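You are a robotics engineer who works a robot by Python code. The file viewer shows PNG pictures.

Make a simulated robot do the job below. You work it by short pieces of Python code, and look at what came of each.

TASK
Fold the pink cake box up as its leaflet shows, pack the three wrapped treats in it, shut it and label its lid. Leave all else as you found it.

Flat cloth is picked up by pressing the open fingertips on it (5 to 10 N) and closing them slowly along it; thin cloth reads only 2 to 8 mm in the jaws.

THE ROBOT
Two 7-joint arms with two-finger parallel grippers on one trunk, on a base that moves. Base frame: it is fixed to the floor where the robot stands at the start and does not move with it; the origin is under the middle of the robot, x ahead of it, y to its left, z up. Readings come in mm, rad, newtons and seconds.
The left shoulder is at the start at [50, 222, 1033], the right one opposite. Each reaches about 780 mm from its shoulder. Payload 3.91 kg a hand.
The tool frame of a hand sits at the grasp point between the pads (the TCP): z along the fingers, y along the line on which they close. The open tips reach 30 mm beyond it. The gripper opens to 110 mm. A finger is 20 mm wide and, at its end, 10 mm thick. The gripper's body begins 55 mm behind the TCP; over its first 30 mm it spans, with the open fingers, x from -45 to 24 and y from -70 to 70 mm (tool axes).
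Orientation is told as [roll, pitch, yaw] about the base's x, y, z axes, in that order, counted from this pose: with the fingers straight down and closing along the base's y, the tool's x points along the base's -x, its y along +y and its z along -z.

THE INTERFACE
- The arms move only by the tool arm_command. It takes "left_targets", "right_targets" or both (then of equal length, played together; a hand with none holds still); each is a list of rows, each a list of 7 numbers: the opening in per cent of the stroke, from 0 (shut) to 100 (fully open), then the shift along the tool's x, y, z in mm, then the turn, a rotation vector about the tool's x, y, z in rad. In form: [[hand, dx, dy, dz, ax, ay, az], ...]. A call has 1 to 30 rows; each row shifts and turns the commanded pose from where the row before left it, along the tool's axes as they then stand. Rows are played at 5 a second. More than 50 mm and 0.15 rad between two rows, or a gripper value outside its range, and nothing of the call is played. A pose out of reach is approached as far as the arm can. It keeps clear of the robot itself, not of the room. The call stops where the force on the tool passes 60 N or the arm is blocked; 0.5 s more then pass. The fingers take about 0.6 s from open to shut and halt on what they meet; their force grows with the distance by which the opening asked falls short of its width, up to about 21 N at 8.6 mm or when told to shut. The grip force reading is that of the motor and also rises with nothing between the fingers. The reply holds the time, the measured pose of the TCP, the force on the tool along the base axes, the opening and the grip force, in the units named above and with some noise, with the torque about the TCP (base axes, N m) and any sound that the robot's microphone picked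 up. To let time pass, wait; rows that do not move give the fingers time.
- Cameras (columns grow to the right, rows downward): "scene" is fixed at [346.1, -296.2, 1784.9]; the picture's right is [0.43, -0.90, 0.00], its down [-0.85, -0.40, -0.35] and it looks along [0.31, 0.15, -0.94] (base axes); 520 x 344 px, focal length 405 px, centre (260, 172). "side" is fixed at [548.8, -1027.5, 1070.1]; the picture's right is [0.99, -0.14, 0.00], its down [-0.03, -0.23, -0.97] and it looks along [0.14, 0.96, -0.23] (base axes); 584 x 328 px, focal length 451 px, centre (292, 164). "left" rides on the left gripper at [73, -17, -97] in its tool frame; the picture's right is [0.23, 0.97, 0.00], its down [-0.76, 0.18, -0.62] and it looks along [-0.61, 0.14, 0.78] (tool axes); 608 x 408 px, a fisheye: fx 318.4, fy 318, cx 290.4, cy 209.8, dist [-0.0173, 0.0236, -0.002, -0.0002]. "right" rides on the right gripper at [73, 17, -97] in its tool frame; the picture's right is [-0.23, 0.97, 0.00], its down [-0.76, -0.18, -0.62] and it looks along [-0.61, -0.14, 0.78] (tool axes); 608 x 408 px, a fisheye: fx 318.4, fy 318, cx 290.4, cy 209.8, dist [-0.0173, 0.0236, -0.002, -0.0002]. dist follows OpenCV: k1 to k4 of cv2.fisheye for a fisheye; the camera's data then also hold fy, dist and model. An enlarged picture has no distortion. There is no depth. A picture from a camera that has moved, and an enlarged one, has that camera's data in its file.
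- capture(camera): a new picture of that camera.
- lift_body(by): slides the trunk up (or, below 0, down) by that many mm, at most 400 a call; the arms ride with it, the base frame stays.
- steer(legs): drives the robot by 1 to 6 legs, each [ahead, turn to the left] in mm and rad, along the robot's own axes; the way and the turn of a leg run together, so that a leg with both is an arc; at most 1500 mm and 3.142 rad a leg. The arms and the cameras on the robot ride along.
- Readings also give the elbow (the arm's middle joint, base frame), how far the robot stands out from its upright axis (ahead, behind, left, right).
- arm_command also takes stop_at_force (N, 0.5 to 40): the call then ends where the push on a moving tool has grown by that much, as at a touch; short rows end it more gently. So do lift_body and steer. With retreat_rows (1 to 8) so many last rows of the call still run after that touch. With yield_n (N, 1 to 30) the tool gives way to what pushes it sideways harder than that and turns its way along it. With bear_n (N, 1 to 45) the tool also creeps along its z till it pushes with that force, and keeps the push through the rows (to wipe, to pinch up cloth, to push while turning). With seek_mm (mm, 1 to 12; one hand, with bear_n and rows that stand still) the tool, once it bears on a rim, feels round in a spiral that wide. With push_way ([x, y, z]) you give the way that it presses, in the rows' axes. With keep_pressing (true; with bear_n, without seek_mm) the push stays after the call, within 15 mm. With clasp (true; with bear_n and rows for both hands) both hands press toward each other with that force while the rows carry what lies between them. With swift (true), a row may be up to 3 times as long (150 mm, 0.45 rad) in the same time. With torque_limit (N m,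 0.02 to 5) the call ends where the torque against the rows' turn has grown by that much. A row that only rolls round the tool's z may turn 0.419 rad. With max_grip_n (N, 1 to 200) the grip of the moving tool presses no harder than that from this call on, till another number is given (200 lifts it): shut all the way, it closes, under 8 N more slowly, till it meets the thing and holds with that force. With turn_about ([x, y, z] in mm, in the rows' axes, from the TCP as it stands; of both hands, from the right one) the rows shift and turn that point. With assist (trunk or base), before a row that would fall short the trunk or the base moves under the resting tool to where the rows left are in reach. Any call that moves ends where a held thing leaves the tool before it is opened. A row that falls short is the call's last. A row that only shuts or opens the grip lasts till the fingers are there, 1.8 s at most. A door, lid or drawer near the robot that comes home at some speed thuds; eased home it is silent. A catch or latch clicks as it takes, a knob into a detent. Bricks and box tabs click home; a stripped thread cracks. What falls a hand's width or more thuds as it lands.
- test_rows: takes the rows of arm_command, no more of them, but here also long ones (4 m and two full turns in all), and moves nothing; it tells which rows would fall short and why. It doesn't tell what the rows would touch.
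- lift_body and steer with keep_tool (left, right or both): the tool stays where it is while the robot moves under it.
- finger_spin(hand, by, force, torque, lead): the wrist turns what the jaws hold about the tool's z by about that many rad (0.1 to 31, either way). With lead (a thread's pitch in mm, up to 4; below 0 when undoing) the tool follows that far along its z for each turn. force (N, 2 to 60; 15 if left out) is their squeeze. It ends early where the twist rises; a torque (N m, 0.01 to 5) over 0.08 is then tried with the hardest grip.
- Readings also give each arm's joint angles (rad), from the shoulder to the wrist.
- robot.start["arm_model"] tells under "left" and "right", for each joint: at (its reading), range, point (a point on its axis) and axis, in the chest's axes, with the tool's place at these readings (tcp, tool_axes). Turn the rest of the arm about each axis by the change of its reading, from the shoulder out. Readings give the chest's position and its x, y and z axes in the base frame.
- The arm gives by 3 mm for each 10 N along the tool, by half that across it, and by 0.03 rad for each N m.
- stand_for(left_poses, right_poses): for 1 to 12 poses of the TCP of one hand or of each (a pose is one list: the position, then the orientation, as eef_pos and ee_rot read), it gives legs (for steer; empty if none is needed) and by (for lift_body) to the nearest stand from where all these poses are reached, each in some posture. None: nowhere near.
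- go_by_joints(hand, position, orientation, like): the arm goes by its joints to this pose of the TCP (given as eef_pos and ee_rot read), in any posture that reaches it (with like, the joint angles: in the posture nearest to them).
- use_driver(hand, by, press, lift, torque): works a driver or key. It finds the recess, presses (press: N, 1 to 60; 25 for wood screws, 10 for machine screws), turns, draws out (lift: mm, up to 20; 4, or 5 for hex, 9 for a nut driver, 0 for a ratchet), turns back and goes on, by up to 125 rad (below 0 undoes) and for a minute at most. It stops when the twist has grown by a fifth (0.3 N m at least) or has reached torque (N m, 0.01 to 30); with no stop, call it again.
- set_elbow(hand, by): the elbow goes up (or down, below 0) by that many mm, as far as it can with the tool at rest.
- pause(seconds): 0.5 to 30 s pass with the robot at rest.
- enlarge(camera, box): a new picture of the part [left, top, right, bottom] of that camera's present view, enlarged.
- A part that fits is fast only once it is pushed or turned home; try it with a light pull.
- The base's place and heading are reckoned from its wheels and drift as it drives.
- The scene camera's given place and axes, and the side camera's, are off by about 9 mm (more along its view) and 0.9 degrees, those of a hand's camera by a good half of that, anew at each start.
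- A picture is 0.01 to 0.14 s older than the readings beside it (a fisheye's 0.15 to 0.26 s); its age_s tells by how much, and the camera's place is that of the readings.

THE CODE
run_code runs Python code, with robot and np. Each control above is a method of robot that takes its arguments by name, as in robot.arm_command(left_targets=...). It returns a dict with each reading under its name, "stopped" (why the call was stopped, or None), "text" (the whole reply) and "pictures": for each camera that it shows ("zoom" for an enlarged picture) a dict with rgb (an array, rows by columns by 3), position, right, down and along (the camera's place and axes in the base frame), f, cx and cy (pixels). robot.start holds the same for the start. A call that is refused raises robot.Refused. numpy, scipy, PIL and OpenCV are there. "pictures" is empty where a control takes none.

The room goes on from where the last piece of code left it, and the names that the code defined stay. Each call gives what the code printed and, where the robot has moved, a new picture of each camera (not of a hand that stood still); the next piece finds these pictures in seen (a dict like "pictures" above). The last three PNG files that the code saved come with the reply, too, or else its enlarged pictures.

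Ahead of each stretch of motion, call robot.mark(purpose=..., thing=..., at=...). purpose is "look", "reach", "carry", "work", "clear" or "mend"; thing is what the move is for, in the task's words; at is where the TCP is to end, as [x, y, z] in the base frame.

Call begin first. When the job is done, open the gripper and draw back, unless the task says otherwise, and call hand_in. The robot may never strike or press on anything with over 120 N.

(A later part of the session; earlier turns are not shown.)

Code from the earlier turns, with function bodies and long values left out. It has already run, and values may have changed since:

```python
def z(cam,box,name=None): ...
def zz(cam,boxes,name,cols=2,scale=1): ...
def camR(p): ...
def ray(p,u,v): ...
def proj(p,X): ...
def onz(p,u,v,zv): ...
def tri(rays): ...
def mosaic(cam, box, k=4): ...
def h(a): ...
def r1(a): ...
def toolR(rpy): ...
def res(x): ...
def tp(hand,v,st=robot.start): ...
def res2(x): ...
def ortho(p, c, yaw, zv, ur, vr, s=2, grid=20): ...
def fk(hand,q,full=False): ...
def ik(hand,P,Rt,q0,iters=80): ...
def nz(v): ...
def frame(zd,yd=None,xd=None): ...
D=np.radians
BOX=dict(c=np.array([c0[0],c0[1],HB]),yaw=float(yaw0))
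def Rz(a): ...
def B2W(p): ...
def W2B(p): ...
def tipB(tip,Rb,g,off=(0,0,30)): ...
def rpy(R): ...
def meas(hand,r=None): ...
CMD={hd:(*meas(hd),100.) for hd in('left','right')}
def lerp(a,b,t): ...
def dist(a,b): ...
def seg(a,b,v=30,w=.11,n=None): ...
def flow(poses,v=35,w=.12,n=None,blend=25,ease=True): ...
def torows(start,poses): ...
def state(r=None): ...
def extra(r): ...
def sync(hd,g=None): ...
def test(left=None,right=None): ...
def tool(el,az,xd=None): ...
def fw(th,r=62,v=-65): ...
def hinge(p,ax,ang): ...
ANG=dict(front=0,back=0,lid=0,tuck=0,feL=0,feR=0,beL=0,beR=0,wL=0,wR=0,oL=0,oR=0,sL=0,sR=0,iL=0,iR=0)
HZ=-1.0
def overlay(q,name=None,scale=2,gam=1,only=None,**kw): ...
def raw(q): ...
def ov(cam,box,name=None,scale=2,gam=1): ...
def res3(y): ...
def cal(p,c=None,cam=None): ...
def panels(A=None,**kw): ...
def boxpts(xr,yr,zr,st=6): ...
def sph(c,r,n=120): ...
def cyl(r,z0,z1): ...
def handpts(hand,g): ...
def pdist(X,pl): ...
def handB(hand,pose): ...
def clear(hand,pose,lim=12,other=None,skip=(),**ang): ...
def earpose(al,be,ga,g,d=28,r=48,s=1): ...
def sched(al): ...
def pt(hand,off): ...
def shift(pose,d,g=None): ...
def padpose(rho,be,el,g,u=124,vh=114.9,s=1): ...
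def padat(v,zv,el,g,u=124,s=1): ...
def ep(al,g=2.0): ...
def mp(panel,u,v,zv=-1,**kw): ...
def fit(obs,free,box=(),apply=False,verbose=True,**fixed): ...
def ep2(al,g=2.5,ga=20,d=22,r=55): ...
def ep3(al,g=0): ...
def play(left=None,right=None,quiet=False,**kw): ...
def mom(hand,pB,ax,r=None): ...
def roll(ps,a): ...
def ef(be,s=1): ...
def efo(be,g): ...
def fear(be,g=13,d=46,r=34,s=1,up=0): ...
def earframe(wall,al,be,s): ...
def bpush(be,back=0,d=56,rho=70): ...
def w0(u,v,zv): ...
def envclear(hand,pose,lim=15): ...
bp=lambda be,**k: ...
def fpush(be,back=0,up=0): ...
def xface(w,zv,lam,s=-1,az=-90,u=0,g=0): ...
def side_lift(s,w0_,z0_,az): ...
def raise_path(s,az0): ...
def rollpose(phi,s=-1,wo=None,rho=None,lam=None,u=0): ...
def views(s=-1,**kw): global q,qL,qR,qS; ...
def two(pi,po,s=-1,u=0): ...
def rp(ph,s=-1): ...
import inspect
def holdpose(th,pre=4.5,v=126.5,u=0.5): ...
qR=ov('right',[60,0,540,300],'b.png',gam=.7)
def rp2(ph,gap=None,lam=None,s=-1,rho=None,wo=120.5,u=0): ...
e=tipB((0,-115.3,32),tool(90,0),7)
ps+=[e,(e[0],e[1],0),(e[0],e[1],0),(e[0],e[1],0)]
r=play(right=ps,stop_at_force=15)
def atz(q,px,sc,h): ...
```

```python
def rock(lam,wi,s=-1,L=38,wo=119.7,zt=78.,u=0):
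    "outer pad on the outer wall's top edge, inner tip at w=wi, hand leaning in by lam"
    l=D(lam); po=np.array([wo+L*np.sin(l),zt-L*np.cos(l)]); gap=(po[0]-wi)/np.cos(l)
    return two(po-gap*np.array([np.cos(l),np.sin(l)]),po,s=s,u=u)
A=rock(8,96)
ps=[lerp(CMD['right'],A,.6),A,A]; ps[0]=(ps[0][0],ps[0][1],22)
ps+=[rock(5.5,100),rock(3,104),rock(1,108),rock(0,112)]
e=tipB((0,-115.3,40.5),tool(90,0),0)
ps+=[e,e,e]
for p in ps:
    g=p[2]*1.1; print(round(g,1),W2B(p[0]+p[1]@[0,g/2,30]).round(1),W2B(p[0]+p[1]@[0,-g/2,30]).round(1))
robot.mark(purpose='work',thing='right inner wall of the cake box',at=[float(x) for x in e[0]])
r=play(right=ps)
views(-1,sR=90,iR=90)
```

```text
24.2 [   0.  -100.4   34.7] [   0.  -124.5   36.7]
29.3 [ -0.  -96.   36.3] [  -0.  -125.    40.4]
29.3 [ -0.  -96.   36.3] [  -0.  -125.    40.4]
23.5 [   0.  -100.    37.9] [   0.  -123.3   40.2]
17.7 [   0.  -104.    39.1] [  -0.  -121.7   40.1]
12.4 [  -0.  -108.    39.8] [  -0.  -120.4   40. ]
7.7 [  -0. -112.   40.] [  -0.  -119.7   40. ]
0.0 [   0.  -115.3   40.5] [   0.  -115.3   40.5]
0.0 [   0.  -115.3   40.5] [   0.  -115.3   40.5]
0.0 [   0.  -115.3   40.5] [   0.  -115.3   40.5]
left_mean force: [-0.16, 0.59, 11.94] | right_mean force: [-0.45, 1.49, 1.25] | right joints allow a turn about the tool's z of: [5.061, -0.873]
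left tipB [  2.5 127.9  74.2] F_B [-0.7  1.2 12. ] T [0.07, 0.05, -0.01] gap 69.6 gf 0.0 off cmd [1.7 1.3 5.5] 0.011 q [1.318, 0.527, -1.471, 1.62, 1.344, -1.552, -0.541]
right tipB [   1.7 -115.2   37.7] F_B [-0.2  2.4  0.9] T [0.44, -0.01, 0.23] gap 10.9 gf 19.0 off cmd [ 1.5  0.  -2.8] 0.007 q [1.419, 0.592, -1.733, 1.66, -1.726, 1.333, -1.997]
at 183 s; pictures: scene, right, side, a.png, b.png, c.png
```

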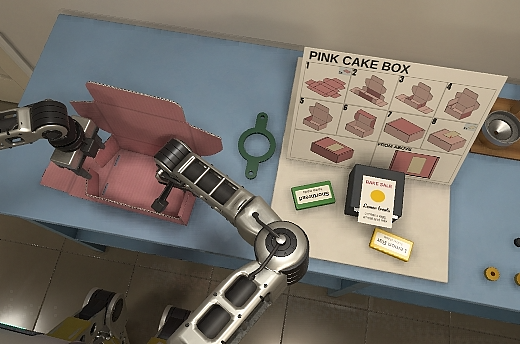

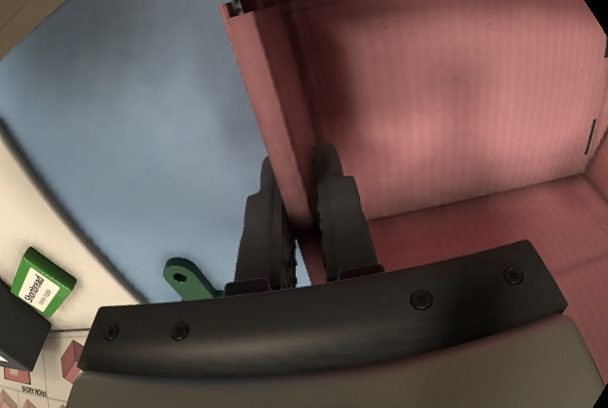

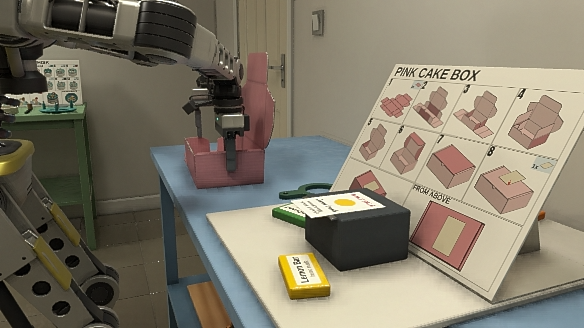

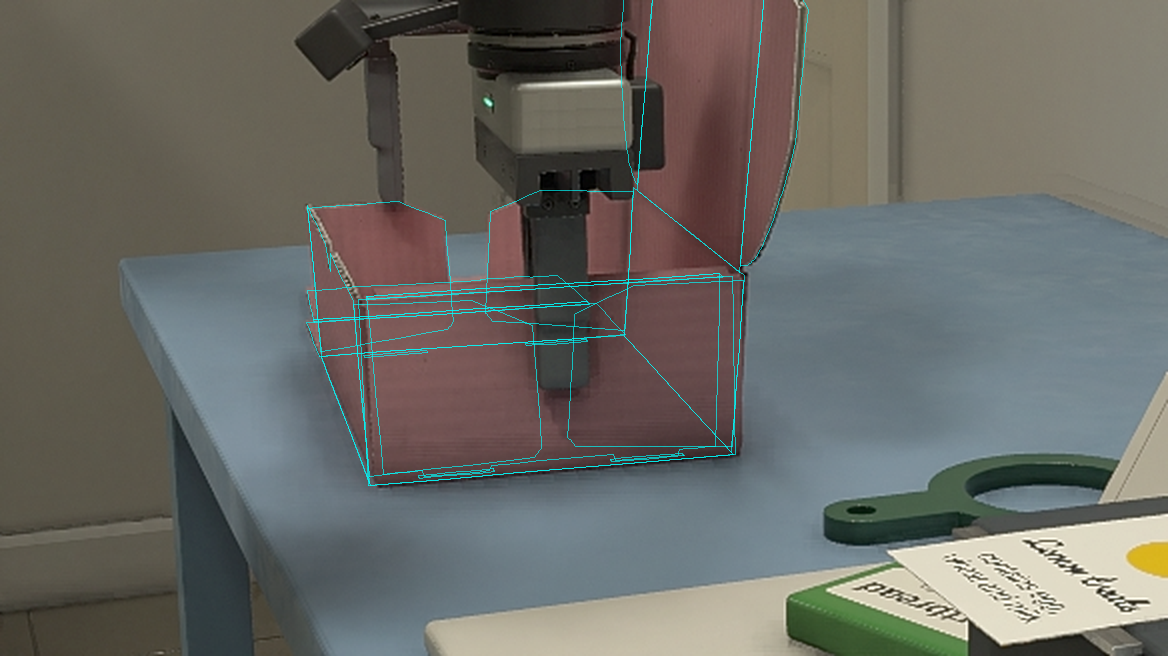

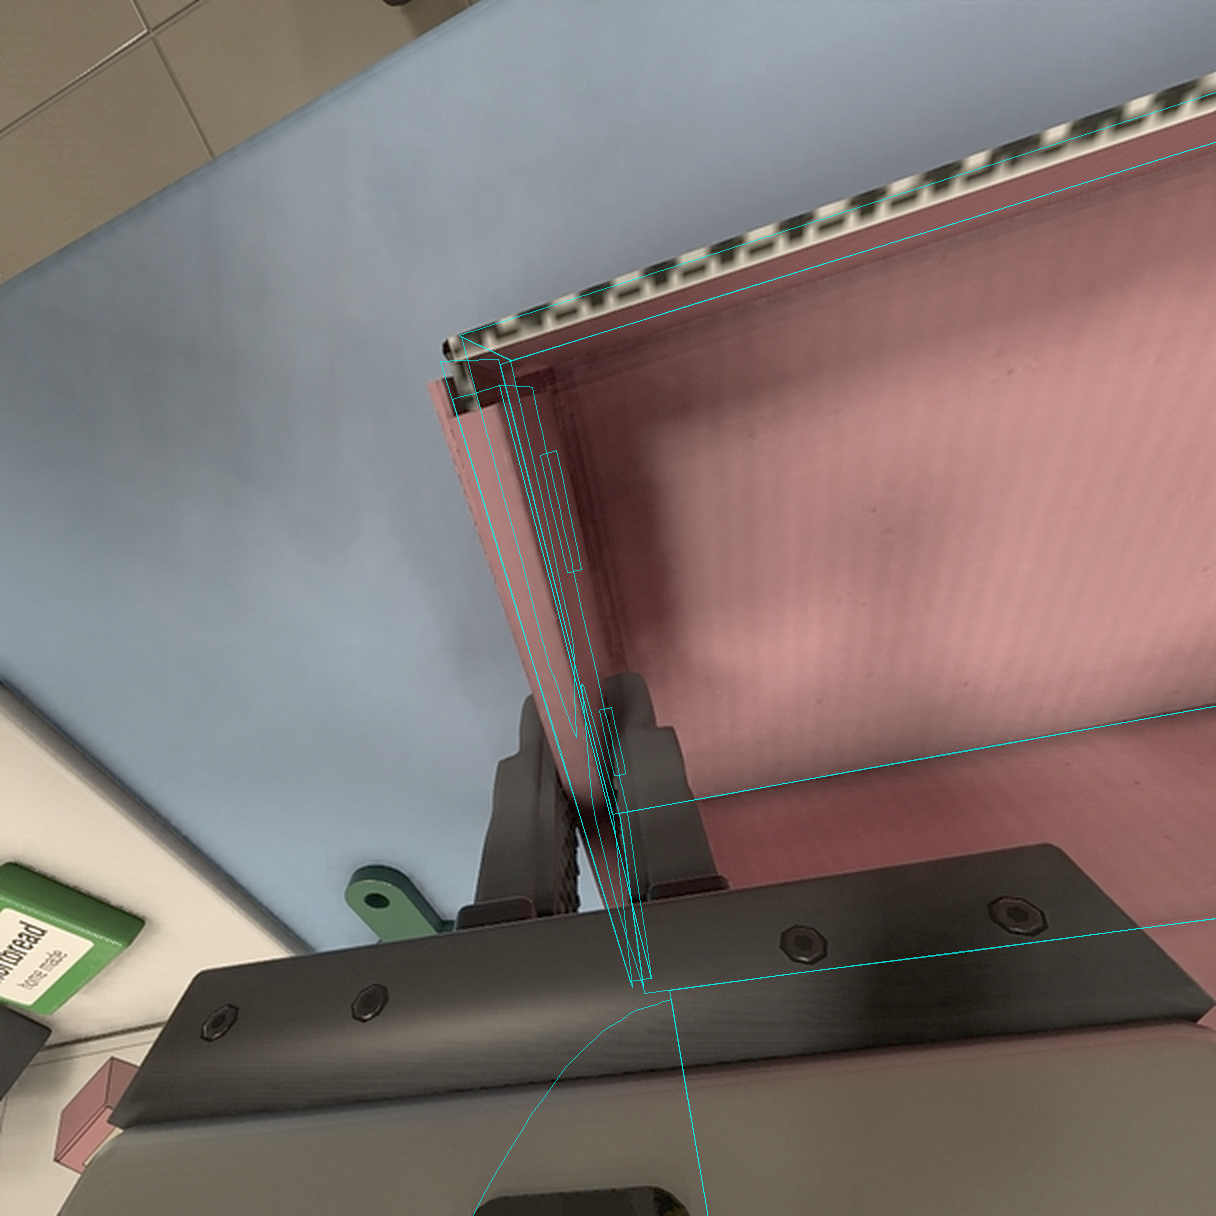

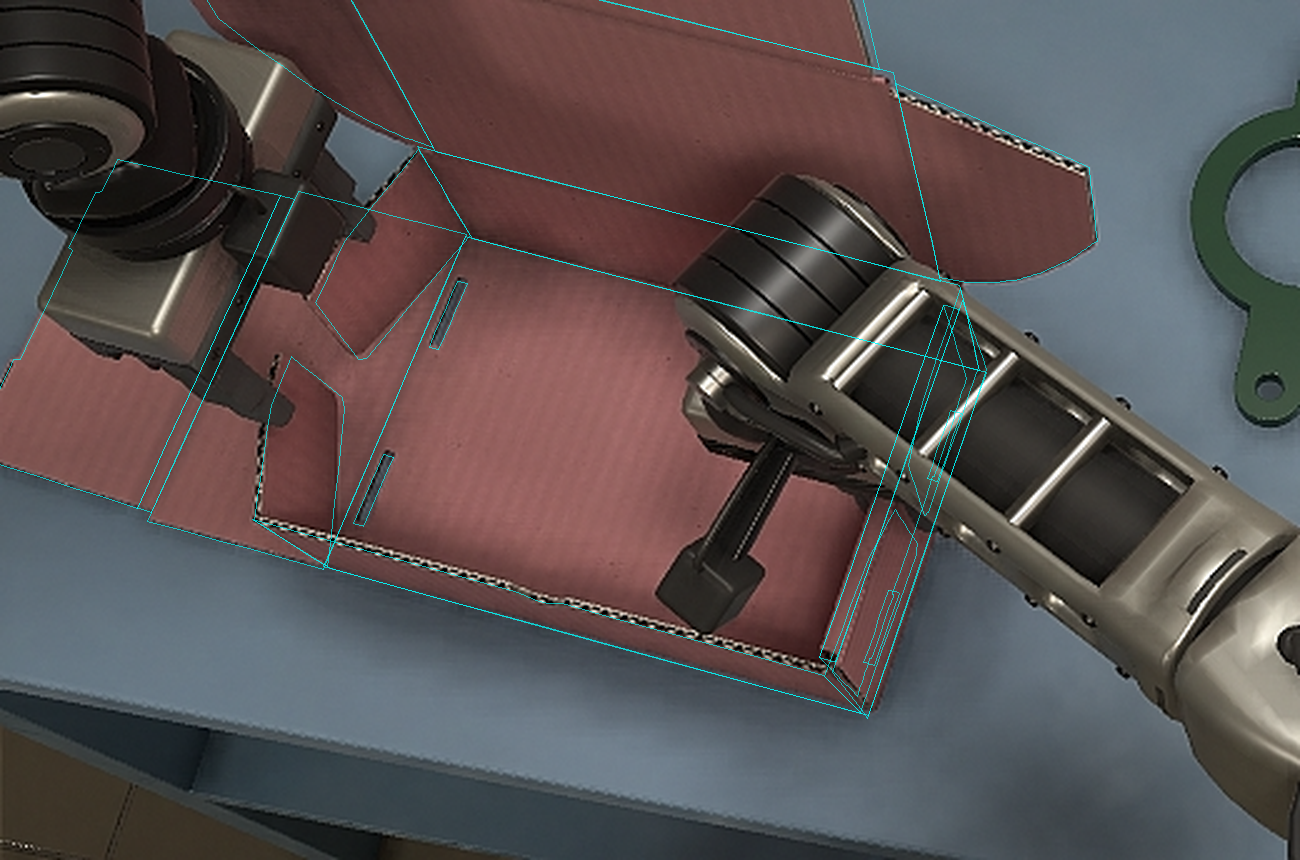

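```python
q1=ov('right',[200,0,350,150],'a.png',gam=.5)
q3=ov('side',[185,140,275,195],'c.png',gam=.6)
print(r['text'])
```

```text
t: 182.8
left_eef_pos: [521.1, 213.3, 886.0]
left_ee_rot: [0.009, 0.004, -1.416]
left_contact_force: [-0.9, 1.1, 12.0]
left_mean force: [-0.16, 0.59, 11.94]
left_ft_torque: [0.07, 0.05, -0.01]
left_finger_gap: 69.6
left_grasp_force: 0.0
left_joint angles: [1.318, 0.527, -1.471, 1.62, 1.344, -1.552, -0.541]
left_elbow: [318.6, 417.8, 1085.3]
right_eef_pos: [558.8, -26.8, 849.5]
right_ee_rot: [0.004, -0.006, 0.159]
right_contact_force: [-0.6, 2.3, 0.9]
right_mean force: [-0.45, 1.49, 1.25]
right_ft_torque: [0.44, -0.01, 0.23]
right_finger_gap: 10.9
right_grasp_force: 19.0
right_joint angles: [1.419, 0.592, -1.733, 1.66, -1.726, 1.333, -1.997]
right_elbow: [465.3, -289.8, 1109.4]
right joints allow a turn about the tool's z of: [5.061, -0.873]
trunk travel left (down, up): [-392.0, 91.0]
robot x, y, heading: [93.7, 10.8, 0.213]
stands out: [519.0, 293.0, 418.0, 437.0]
chest position: [89.9, 9.5, 1150.1]
chest axes: [[0.9781, 0.2082, 0.001], [-0.2082, 0.9781, 0.0], [-0.001, -0.0002, 1.0]]
at 183 s; pictures: a.png, c.png
```

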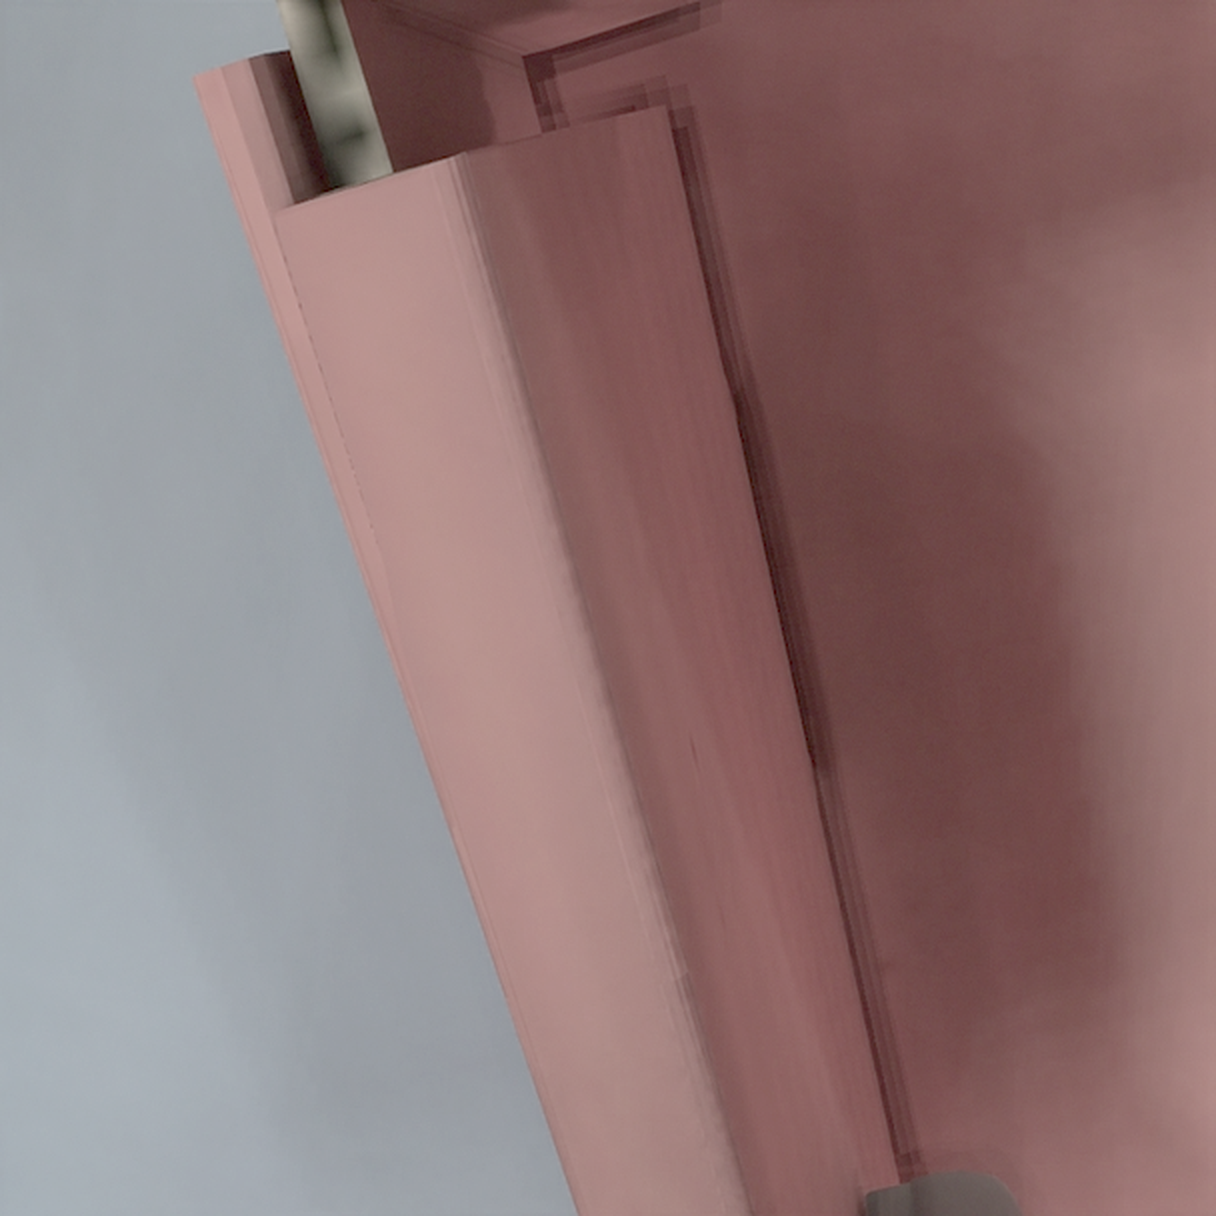

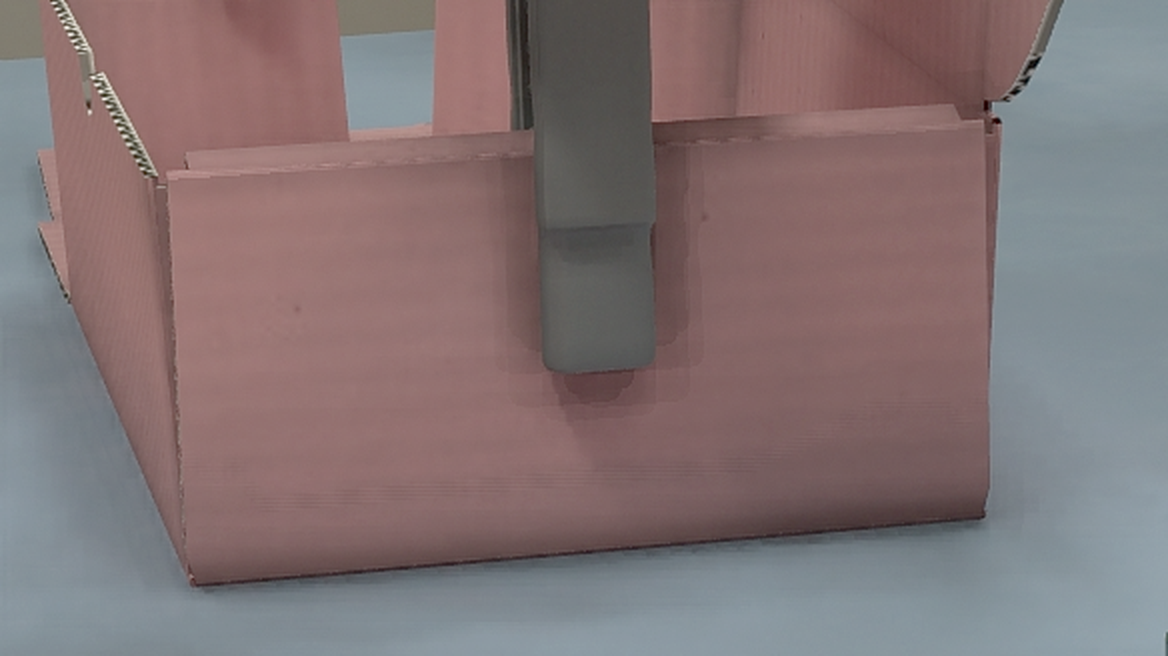

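```python
for nm,px,h in (('inner low corner',(668,106),2.5),('tab',(740,410),0),('tab',(812,765),0),('low edge mid',(898,1175),2.5),('ear foot',(540,130),1),('floor corner',(523,58),0),('strip in',(468,153),79),('strip out',(277,212),78),('outer top',(193,76),77)):
    print(nm,atz(q1,px,2,h).round(1))
# height of the strip from the side picture
for px in ((167,171),(186,152),(953,104),(983,120),(190,584),(984,516)):
    o,d=ray(q3,px[0]/2-.5,px[1]/2-.5); o=W2B(o); d=d@Rz(BOX['yaw'])
    print(px,[(o+d*(v-o[1])/d[1]).round(1).tolist() for v in (-120,-112)])
print(HZ)
```

```text
inner low corner [ -68.7 -106.6    2.5]
tab [ -50.7 -106.     0. ]
tab [ -25.7 -106.     0. ]
low edge mid [   9.6 -105.7    2.5]
ear foot [ -69.3 -115.1    1. ]
floor corner [ -73.1 -115.2    0. ]
strip in [ -71.8 -111.8   79. ]
strip out [ -71.7 -118.9   78. ]
outer top [ -75.9 -120.4   77. ]
(167, 171) [[-74.7, -120.0, 78.4], [-74.0, -112.0, 76.7]]
(186, 152) [[-71.1, -120.0, 81.7], [-70.3, -112.0, 80.0]]
(953, 104) [[74.5, -120.0, 81.8], [76.4, -112.0, 80.1]]
(983, 120) [[80.4, -120.0, 78.2], [82.3, -112.0, 76.5]]
(190, 584) [[-74.4, -120.0, -1.2], [-73.6, -112.0, -3.5]]
(984, 516) [[79.4, -120.0, -1.2], [81.3, -112.0, -3.5]]
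-1.0
at 183 s; pictures: none, as the robot has not moved
```

```python
A0=rock(1.5,103.5,L=42,wo=120.3); A=rock(3.5,102.5,L=60,wo=120.)
ps=[A0,lerp(A0,A,.6),A]; ps=[(p[0],p[1],A[2]) for p in ps]; ps[0]=(A0[0],A0[1],A0[2]); ps[1]=(ps[1][0],ps[1][1],A0[2])
ps+=[rock(2,107,L=60),rock(0.5,112,L=60)]
e=tipB((0,-115.6,18.5),tool(90,0),0)
ps+=[e,e,e]
for p in ps:
    g=p[2]*1.1; print(round(g,1),W2B(p[0]+p[1]@[0,g/2,30]).round(1),W2B(p[0]+p[1]@[0,-g/2,30]).round(1))
robot.mark(purpose='work',thing='right inner wall of the cake box',at=[float(x) for x in e[0]])
r=play(right=ps)
print(r['text'][-700:])
q1=ov('right',[190,0,350,160],'a.png',gam=.5)
q3=ov('side',[185,140,275,195],'c.png',gam=.6)
```

```text
17.9 [  -0.  -103.5   35.5] [   0.  -121.4   36. ]
17.9 [  -0.  -103.9   24.4] [   0.  -121.8   25.2]
21.2 [   0.  -102.5   16.8] [   0.  -123.7   18.1]
14.8 [  -0.  -107.    17.5] [   0.  -121.8   18. ]
8.2 [  -0.  -112.    17.9] [  -0.  -120.2   18. ]
0.0 [   0.  -115.6   18.5] [   0.  -115.6   18.5]
0.0 [   0.  -115.6   18.5] [   0.  -115.6   18.5]
0.0 [   0.  -115.6   18.5] [   0.  -115.6   18.5]
left_mean force: [0.94, 0.97, 10.92] | right_mean force: [-0.63, -0.95, 8.71] | right joints allow a turn about the tool's z of: [5.061, -0.873]
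left tipB [  1.7 128.2  74.5] F_B [ 0.2  0.9 10.8] T [0.05, 0.03, -0.04] gap 69.6 gf 0.1 off cmd [1.  1.6 5.8] 0.01 q [1.318, 0.527, -1.471, 1.618, 1.344, -1.552, -0.543]
right tipB [   2.6 -117.    20.3] F_B [-1.  -1.4  8.9] T [0.17, -0.06, 0.1] gap 9.0 gf 21.1 off cmd [ 2.4 -1.1  1.8] 0.01 q [1.389, 0.576, -1.751, 1.63, -1.752, 1.311, -1.998]
0.543]
left_elbow: [321.0, 422.2, 1083.9]
right_eef_pos: [559.9, -28.1, 832.1]
right_ee_rot: [-0.008, -0.005, 0.16]
right_contact_force: [-0.8, -1.5, 8.9]
right_mean force: [-0.63, -0.95, 8.71]
right_ft_torque: [0.17, -0.06, 0.1]
right_finger_gap: 9.0
right_grasp_force: 21.1
right_joint angles: [1.389, 0.576, -1.751, 1.63, -1.752, 1.311, -1.998]
right_elbow: [466.4, -286.1, 1100.4]
right joints allow a turn about the tool's z of: [5.061, -0.873]
trunk travel left (down, up): [-392.0, 91.0]
robot x, y, heading: [93.7, 10.8, 0.213]
stands out: [519.0, 293.0, 418.0, 434.0]
chest position: [89.5, 9.4, 1150.1]
chest axes: [[0.9781, 0.2081, 0.0015], [-0.2081, 0.9781, 0.0], [-0.0015, -0.0003, 1.0]]
at 185 s; pictures: scene, right, side, a.png, c.png
```

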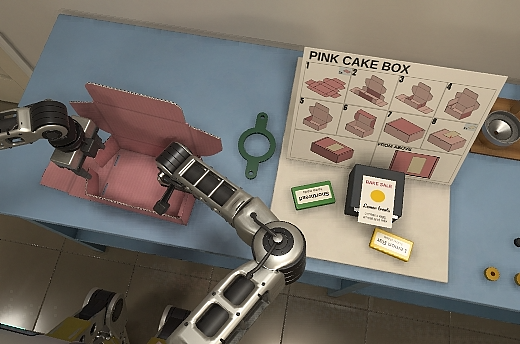

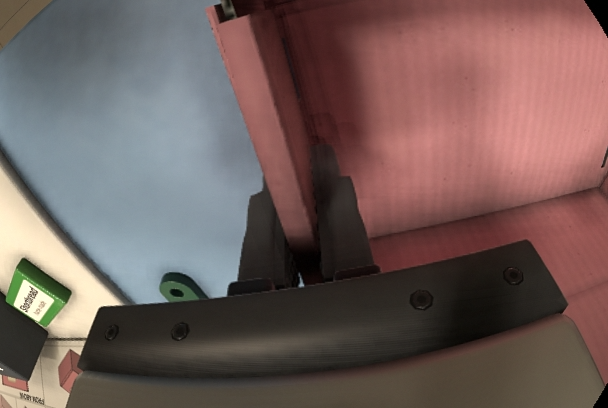

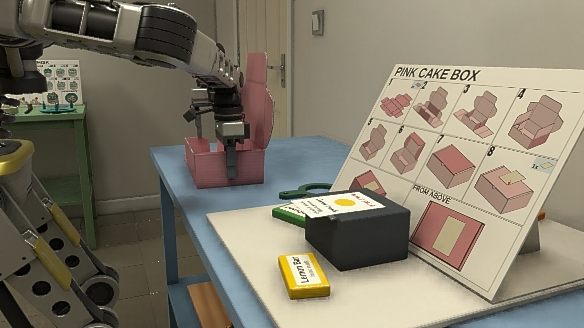

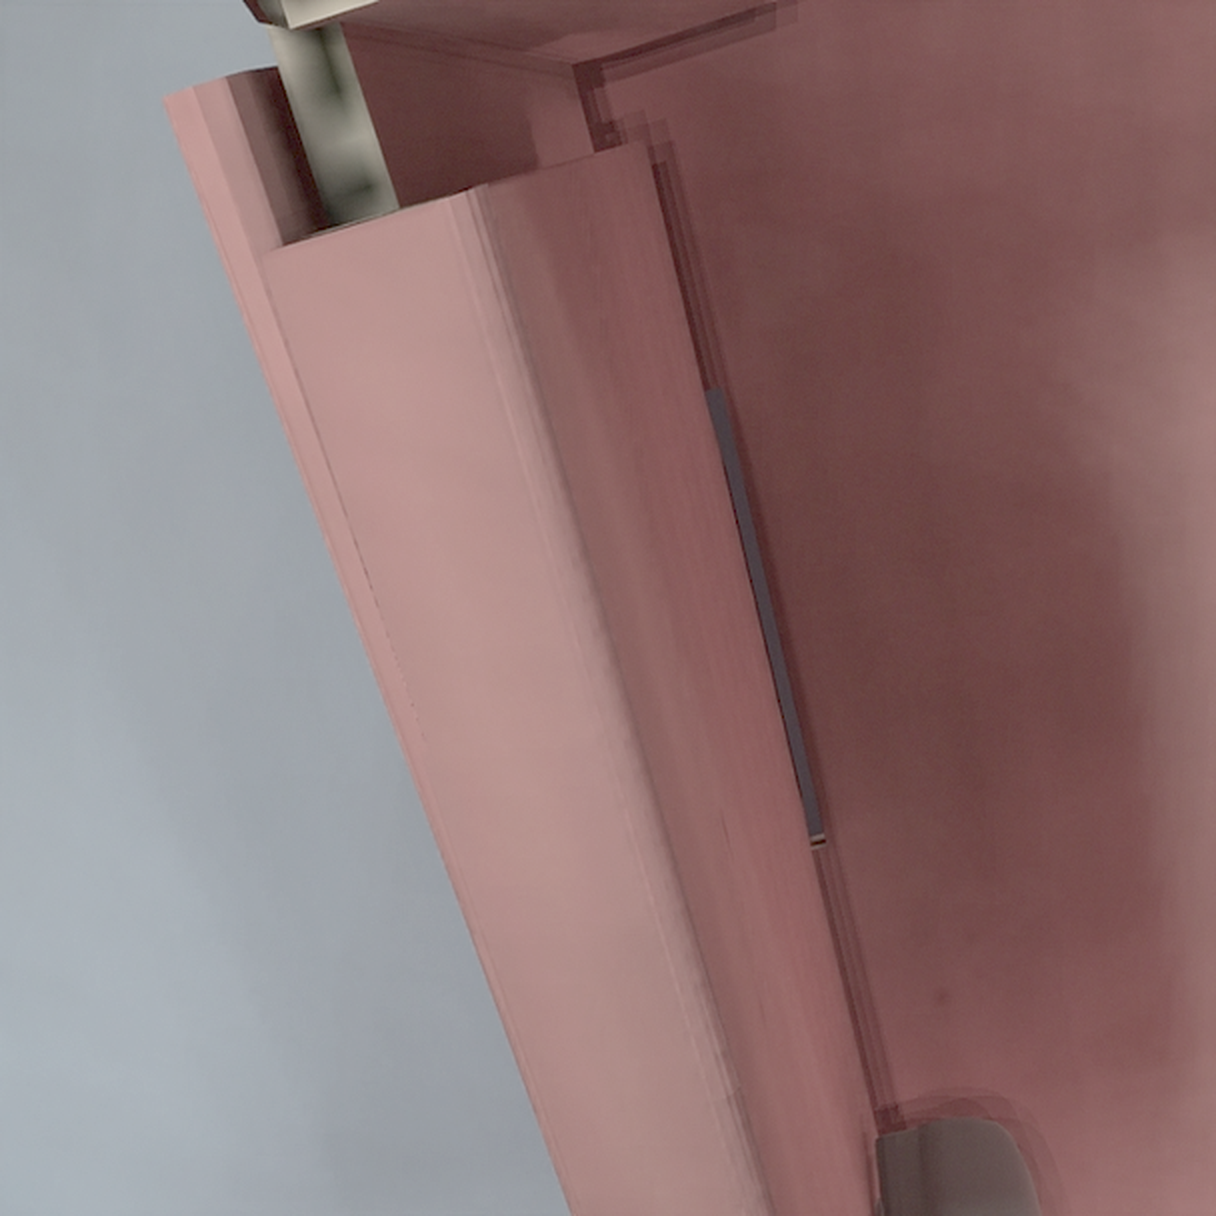

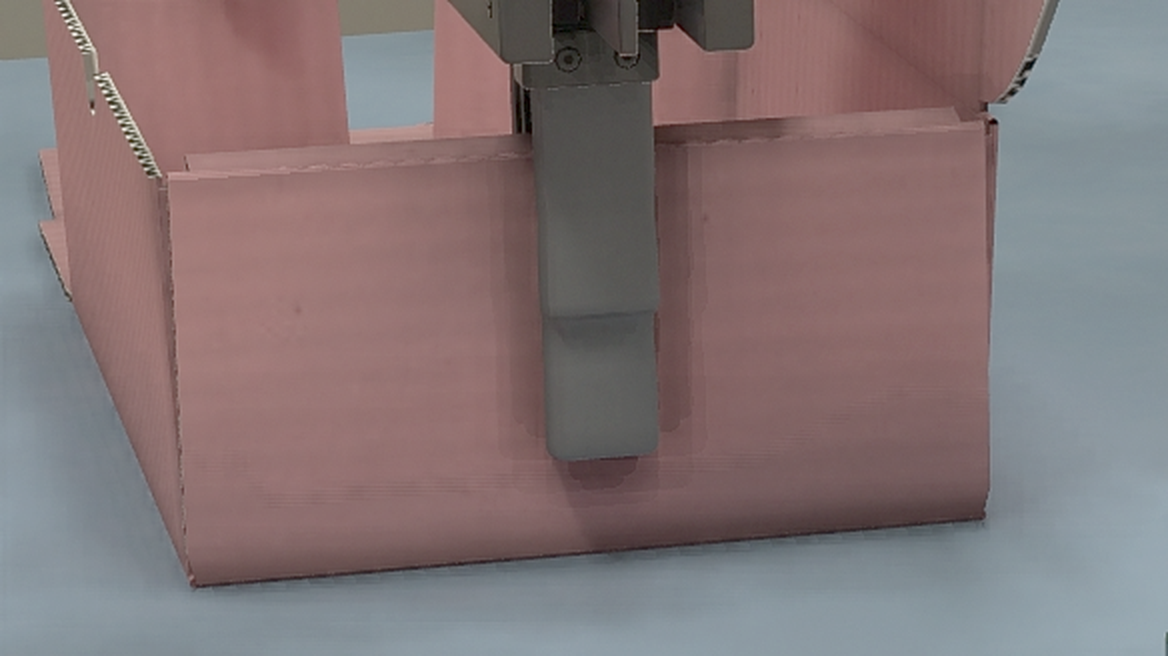

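```python
c=CMD['right']
r=play(right=[c]*8,bear_n=35)
print(r['text'][-500:])
q1=ov('right',[190,0,350,160],'a.png',gam=.5)
q3=ov('side',[185,140,275,195],'c.png',gam=.6)
```

```text
left_mean force: [3.14, 1.48, 9.85] | right_mean force: [-2.02, -4.24, 27.21] | right joints allow a turn about the tool's z of: [5.061, -0.873] | heard: click, click
left tipB [  1.7 128.3  74.6] F_B [4.1 1.2 9. ] T [0.0, 0.04, -0.03] gap 69.8 gf 0.0 off cmd [0.9 1.7 5.9] 0.011 q [1.316, 0.525, -1.471, 1.614, 1.344, -1.55, -0.546]
right tipB [   2.8 -115.3   12.9] F_B [-2.5 -3.5 29.4] T [-0.11, 0.0, 0.2] gap 9.5 gf 20.5 off cmd [0. 0. 0.] 0.0 q [1.374, 0.572, -1.756, 1.62, -1.775, 1.292, -2.002]
 0.2]
right_finger_gap: 9.5
right_grasp_force: 20.5
right_joint angles: [1.374, 0.572, -1.756, 1.62, -1.775, 1.292, -2.002]
right_elbow: [466.3, -284.4, 1097.0]
right joints allow a turn about the tool's z of: [5.061, -0.873]
trunk travel left (down, up): [-392.0, 91.0]
robot x, y, heading: [93.8, 10.8, 0.213]
stands out: [518.0, 293.0, 418.0, 433.0]
chest position: [88.9, 9.5, 1150.4]
chest axes: [[0.9781, 0.2082, 0.0028], [-0.2082, 0.9781, -0.0003], [-0.0028, -0.0003, 1.0]]
heard: click, click
at 187 s; pictures: scene, right, side, a.png, c.png
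```

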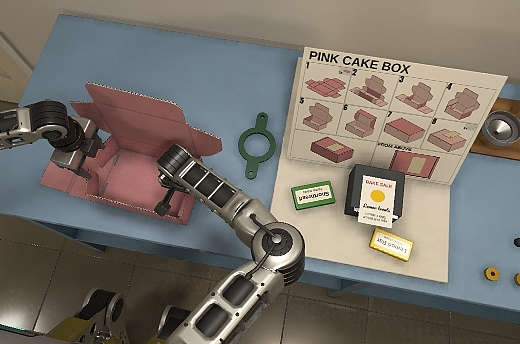

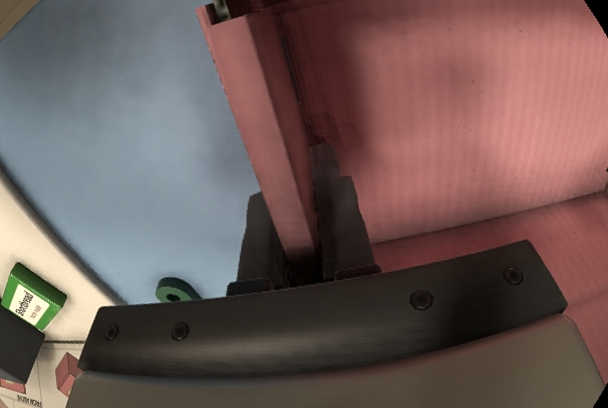

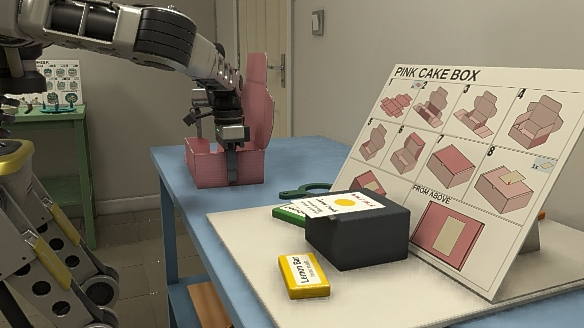

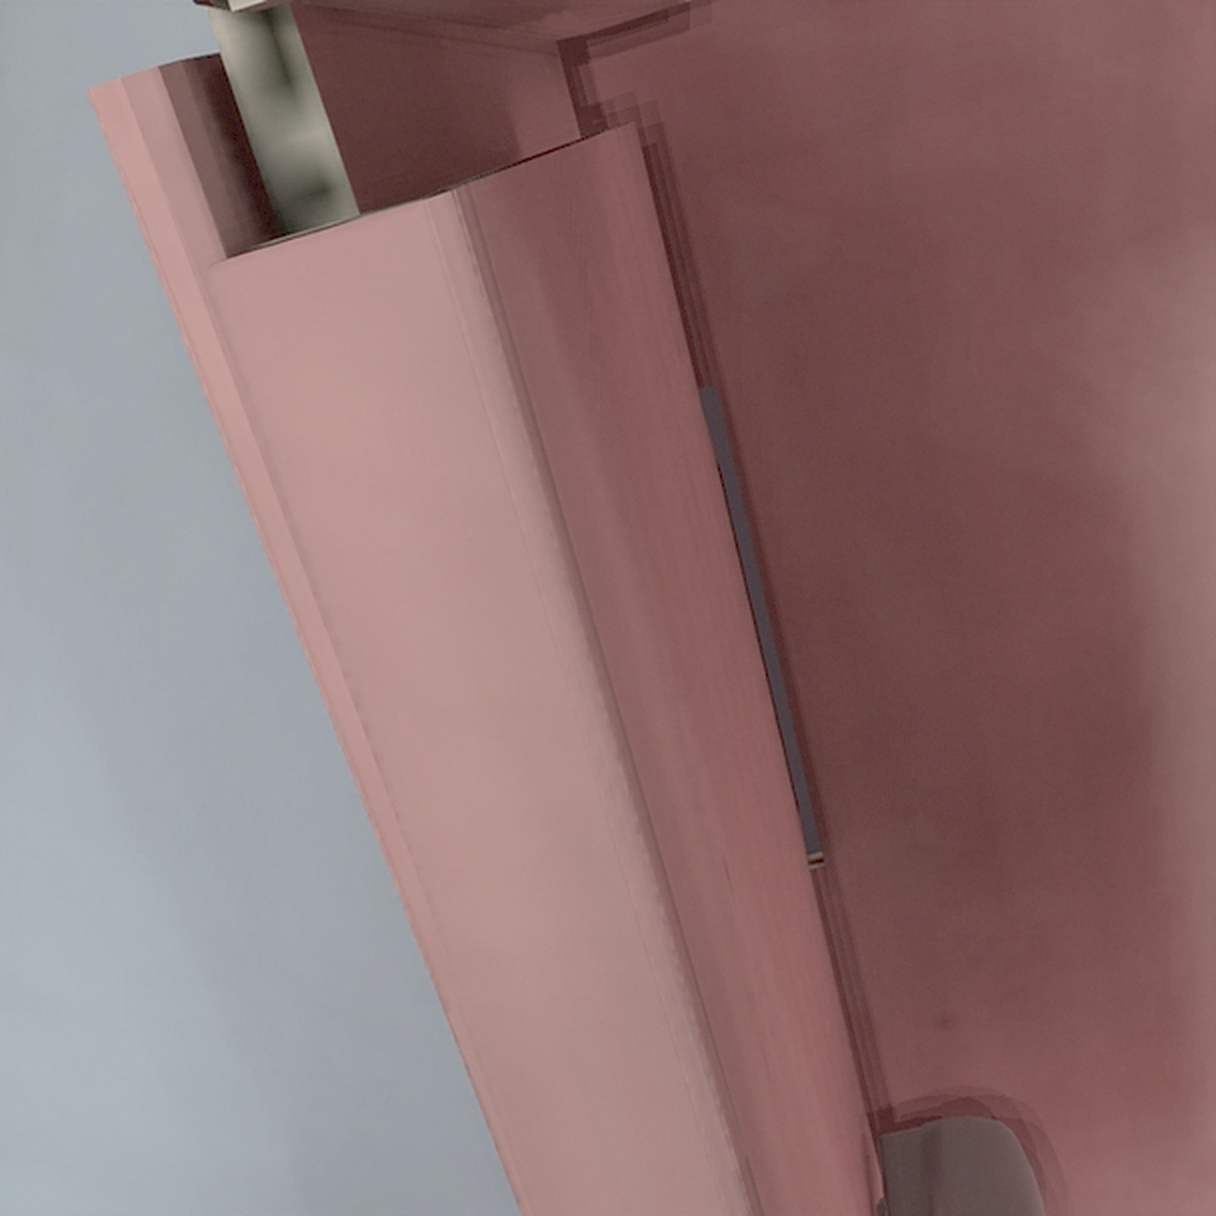

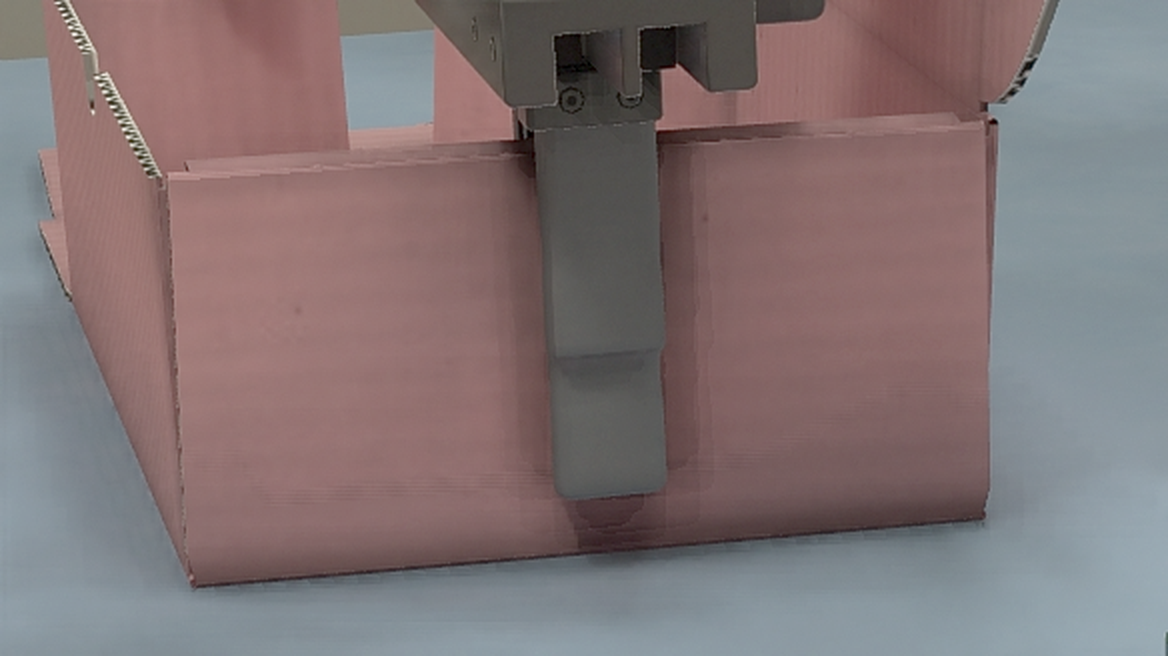

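```python
ANG.update(sR=90,iR=90,oR=90,front=87.5,back=86)
def fingerpts(g):
    out=[]
    for sg in(1,-1):
        for zz_ in np.arange(-45,30.1,1.5):
            th=10 if zz_>8 else 16
            for x in(-10,10):
                out+=[(x,sg*(g/2+t),zz_) for t in np.linspace(0,th,5)]
            out+=[(x,sg*(g/2+th),zz_) for x in(-5,0,5)]
    return np.array(out)
def tdir(el,az): return frame((np.cos(D(el))*np.cos(D(az)),np.cos(D(el))*np.sin(D(az)),-np.sin(D(el))),yd=(0,1,0))
def flap(th,ph,rho,Rb,u,gap,wo=None):
    "left finger touching the outside of the left inner wall at rho"
    A=dict(oL=th,sL=ph/2,iL=ph/2); h=mp('iL',0,203.5,**A); ps=D(th+ph); e=np.array([0,np.cos(ps),np.sin(ps)]); n=np.array([0,np.sin(ps),-np.cos(ps)])
    for it in range(4 if wo else 1):
        F=fingerpts(gap); F=F[F[:,1]<=0] if gap>4 else F
        X=(F-[0,0,30])@Rb.T; m=np.abs(X[:,0]+u)<73.5; X=X[m]; b=X@n; wt=np.exp(-(b-b.min())/1.5); a=(X@e)@wt/wt.sum()
        tip=h*[0,1,1]+(rho-a)*e+(0.6-b.min())*n+[u,0,0]
        if wo: gap+=(wo-(tip+Rb@[0,gap/2,0])[1])/Rb[1,1]
    return tipB(tip,Rb,gap/1.1)
SEQ=[(0,0,22,40,0,-58,0,None),(20,3,22,40,0,-58,0,None),(40,10,22,42,-8,-56,0,None),(57,17,23,45,-22,-50,0,None),(75,26,25,47,-45,-32,8,None),(88,36,28,45,-72,-12,26,None),(90,50,33,42,-90,0,45,121.5),(90,65,37,47,-90,0,50,121),(90,80,38.5,54,-90,0,52,120.7)]
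FP=[]
for th,ph,rho,el,az,u,g,wo in SEQ:
    p=flap(th,ph,rho,tdir(el,az),u,g,wo); FP.append(p); g=p[2]*1.1
    print(th,ph,round(g),W2B(p[0]+p[1]@[0,-g/2,30]).round(0),W2B(p[0]+p[1]@[0,g/2,30]).round(0),clear('left',p,12,other=CMD['right'],oL=th,sL=ph/2,iL=ph/2,feL=max(74,th),beL=max(74,th)))
```

```text
0 0 0 [-58. 224. -28.] [-58. 224. -28.] f+/table -33, f-/table -33, body/table 11, cam/table -19
20 3 0 [-58. 232.   9.] [-58. 232.   9.] f+/table 4, f+/iL 5, f-/table 4, f-/iL 0
40 10 0 [-56. 210.  42.] [-56. 210.  42.] f+/iL 11, f-/iL 0
57 17 0 [-50. 179.  64.] [-50. 179.  64.] f-/oL 8, f-/sL 5, f-/iL -1
75 26 8 [-33. 144. 103.] [-31. 151. 100.] f-/iL -0
88 36 26 [-15. 111. 104.] [ -9. 130.  87.] f+/oL 11, f+/sL 10, f+/iL 10, f-/iL -1
90 50 41 [  0.  94. 102.] [  0. 121.  71.] f+/feL 9, f+/beL 8, f+/oL 2, f+/sL 6, f-/iL -1
90 65 51 [ 0. 84. 98.] [  0. 121.  63.] f+/feL 5, f+/beL 5, f+/oL 2, f+/sL 11, f-/iL -1
90 80 53 [-0. 78. 89.] [ -0. 121.  58.] f+/feL 5, f+/beL 5, f+/oL 2, f-/iL -0
at 187 s; pictures: none, as the robot has not moved
```

```python
def seqpose(t):
    i=min(int(t),len(SEQ)-2); f=t-i; a,b=SEQ[i],SEQ[i+1]; v=[x+(y-x)*f for x,y in zip(a[:7],b[:7])]
    wo=a[7]+(b[7]-a[7])*f if a[7] and b[7] else None
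    return flap(v[0],v[1],v[2],tdir(v[3],v[4]),v[5],v[6],wo),dict(oL=v[0],sL=v[1]/2,iL=v[1]/2)
for t in np.arange(1,6.01,.25):
    p,A=seqpose(t); g=p[2]*1.1; print(t,round(g),W2B(p[0]+p[1]@[0,-g/2,30]).round(0),clear('left',p,8,**A))
under=tipB((-58,229,10),tdir(40,0),0)
pre=(under[0]-55*under[1][:,2],under[1],0)
l1=tipB((-5,140,112),tool(88,-80),55); l2=tipB((-65,205,105),frame((.45,-.1,-.88),yd=(.5,.87,0)),20)
pathL=flow([CMD['left'],shift(CMD['left'],(0,2,30)),l1,l2,pre,under],v=32,w=.13)
n=len(pathL); print(n)
R0=CMD['right']; UP=61
dz=np.interp(np.arange(1,n+1),[0,2,6,n-5,n],[0,0,8,UP,UP])
pathR=[shift(R0,(0,0,d),0) for d in dz]
for p,d in zip(pathL,dz):
    lift=max(0,d-11); print(W2B(p[0]+30*p[1][:,2]).round(0),round(p[2]),round(lift),'|',clear('left',shift(p,(0,0,-lift)),15,front=86,back=85).replace('table','T'),'|',envclear('left',p,12))
test(left=pathL,right=pathR)
```

```text
1.0 0 [-58. 232.   9.] f+/table 4, f+/iL 5, f-/table 4, f-/iL 0
1.25 0 [-58. 228.  19.] f+/iL 6, f-/iL 0
1.5 0 [-57. 223.  27.] f+/iL 8, f-/iL 0
1.75 0 [-57. 217.  35.] f-/iL 1
2.0 0 [-56. 210.  42.] f-/iL 0
2.25 0 [-54. 203.  47.] f-/iL -0
2.5 0 [-53. 195.  52.] f-/iL 0
2.75 0 [-51. 187.  57.] f-/sL 7, f-/iL -0
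3.0 0 [-50. 179.  64.] f-/oL 8, f-/sL 5, f-/iL -1
3.25 2 [-46. 170.  76.] f-/oL 6, f-/sL 3, f-/iL -1
3.5 4 [-41. 162.  91.] f-/iL -0
3.75 6 [-37. 153.  99.] f-/iL -0
4.0 8 [-33. 144. 103.] f-/iL -0
4.25 12 [-29. 136. 105.] f-/iL -0
4.5 17 [-24. 128. 105.] f-/iL -1
4.75 22 [-20. 119. 105.] f-/iL -0
5.0 26 [-15. 111. 104.] f-/iL -1
5.25 31 [-11. 106. 104.] f-/iL -1
5.5 36 [ -8. 102. 103.] f+/feL 5, f+/oL 6, f+/sL 6, f-/iL -1
5.75 40 [ -4.  98. 102.] f+/feL 3, f+/beL 3, f+/oL 6, f+/sL 6, f-/iL -0
6.0 41 [  0.  94. 102.] f+/feL 5, f+/beL 3, f+/oL 2, f+/sL 6, f-/iL -1
18
[  0. 128.  84.] 65 0 | f+/beL 8, f-/feL 8 | 
[ -2. 133. 104.] 61 0 |  | 
[ -7. 141. 111.] 54 0 |  | 
[-14. 149. 111.] 50 0 |  | 
[-21. 156. 110.] 46 0 |  | 
[-29. 164. 109.] 41 0 |  | 
[-36. 172. 108.] 37 5 |  | 
[-43. 180. 107.] 33 12 |  | 
[-50. 188. 106.] 28 20 |  | 
[-58. 197. 106.] 24 27 |  | 
[-65. 205. 103.] 20 35 |  | 
[-72. 210.  92.] 16 42 |  | 
[-79. 214.  80.] 12 50 |  | 
[-87. 219.  67.] 7 50 | f+/T 13, f-/T 12 | 
[-94. 225.  55.] 3 50 | f+/T 0, f-/T -0 | 
[-93. 229.  40.] 0 50 | f+/T -15, f-/T -15, cam/T -1 | 
[-70. 229.  20.] 0 50 | f+/T -36, f-/T -36, body/T 8, cam/T -21 | 
[-58. 229.  10.] 0 50 | f+/T -45, f-/T -45, body/T -1, cam/T -31 | 
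left 18 every row is in reach
right 18 every row is in reach
at 187 s; pictures: scene, side
```

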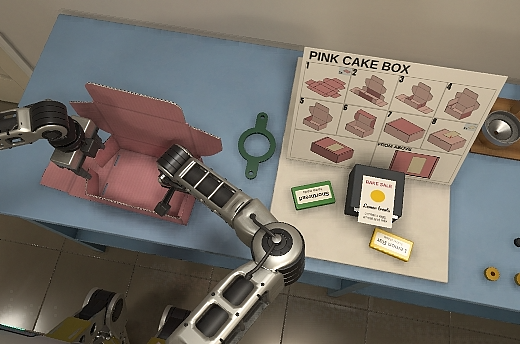

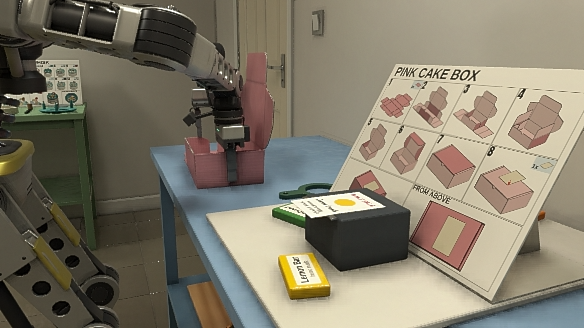

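```python
pre=(under[0]-60*under[1][:,2],under[1],0); near=(under[0]-40*under[1][:,2],under[1],0)
l2=tipB((-75,205,105),frame((.45,-.1,-.88),yd=(.5,.87,0)),20)
pathL=flow([CMD['left'],shift(CMD['left'],(0,2,30)),l1,l2,pre,near],v=32,w=.13)
pathL[0]=(pathL[0][0],pathL[0][1],CMD['left'][2])
n=len(pathL)
dz=np.interp(np.arange(1,n+1),[0,2,6,n-2,n],[0,0,8,UP,UP])
pathR=[shift(R0,(0,0,d),0) for d in dz]
robot.mark(purpose='reach',thing='left side wall of the cake box',at=[float(x) for x in under[0]])
r=play(left=pathL,right=pathR)
qL=ov('left',[60,0,540,300],'b.png',gam=.7); q=ov('side',[165,90,305,210],'a.png',gam=.8); qS=ov('scene',[30,100,230,240],'c.png',scale=2.5)
```

```text
left joints allow a turn about the tool's z of: [5.061, -3.142] | right joints allow a turn about the tool's z of: [5.061, -0.873]
left tipB [-88.6 232.   36.9] F_B [0.9 0.1 0.7] T [0.03, 0.02, -0.02] gap 0.0 gf 15.8 off cmd [0.2 2.8 1.3] 0.012 q [0.628, 1.182, -1.494, 2.409, -0.18, -1.192, 1.562]
right tipB [   2.3 -117.    58.8] F_B [ 0.4  0.1 -1. ] T [-0.14, 0.0, 0.01] gap 9.3 gf 20.9 off cmd [ -0.2  -1.6 -15.1] 0.013 q [1.454, 0.602, -1.709, 1.691, -1.702, 1.388, -1.981]
at 191 s; pictures: scene, right, left, side, b.png, a.png, c.png
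```

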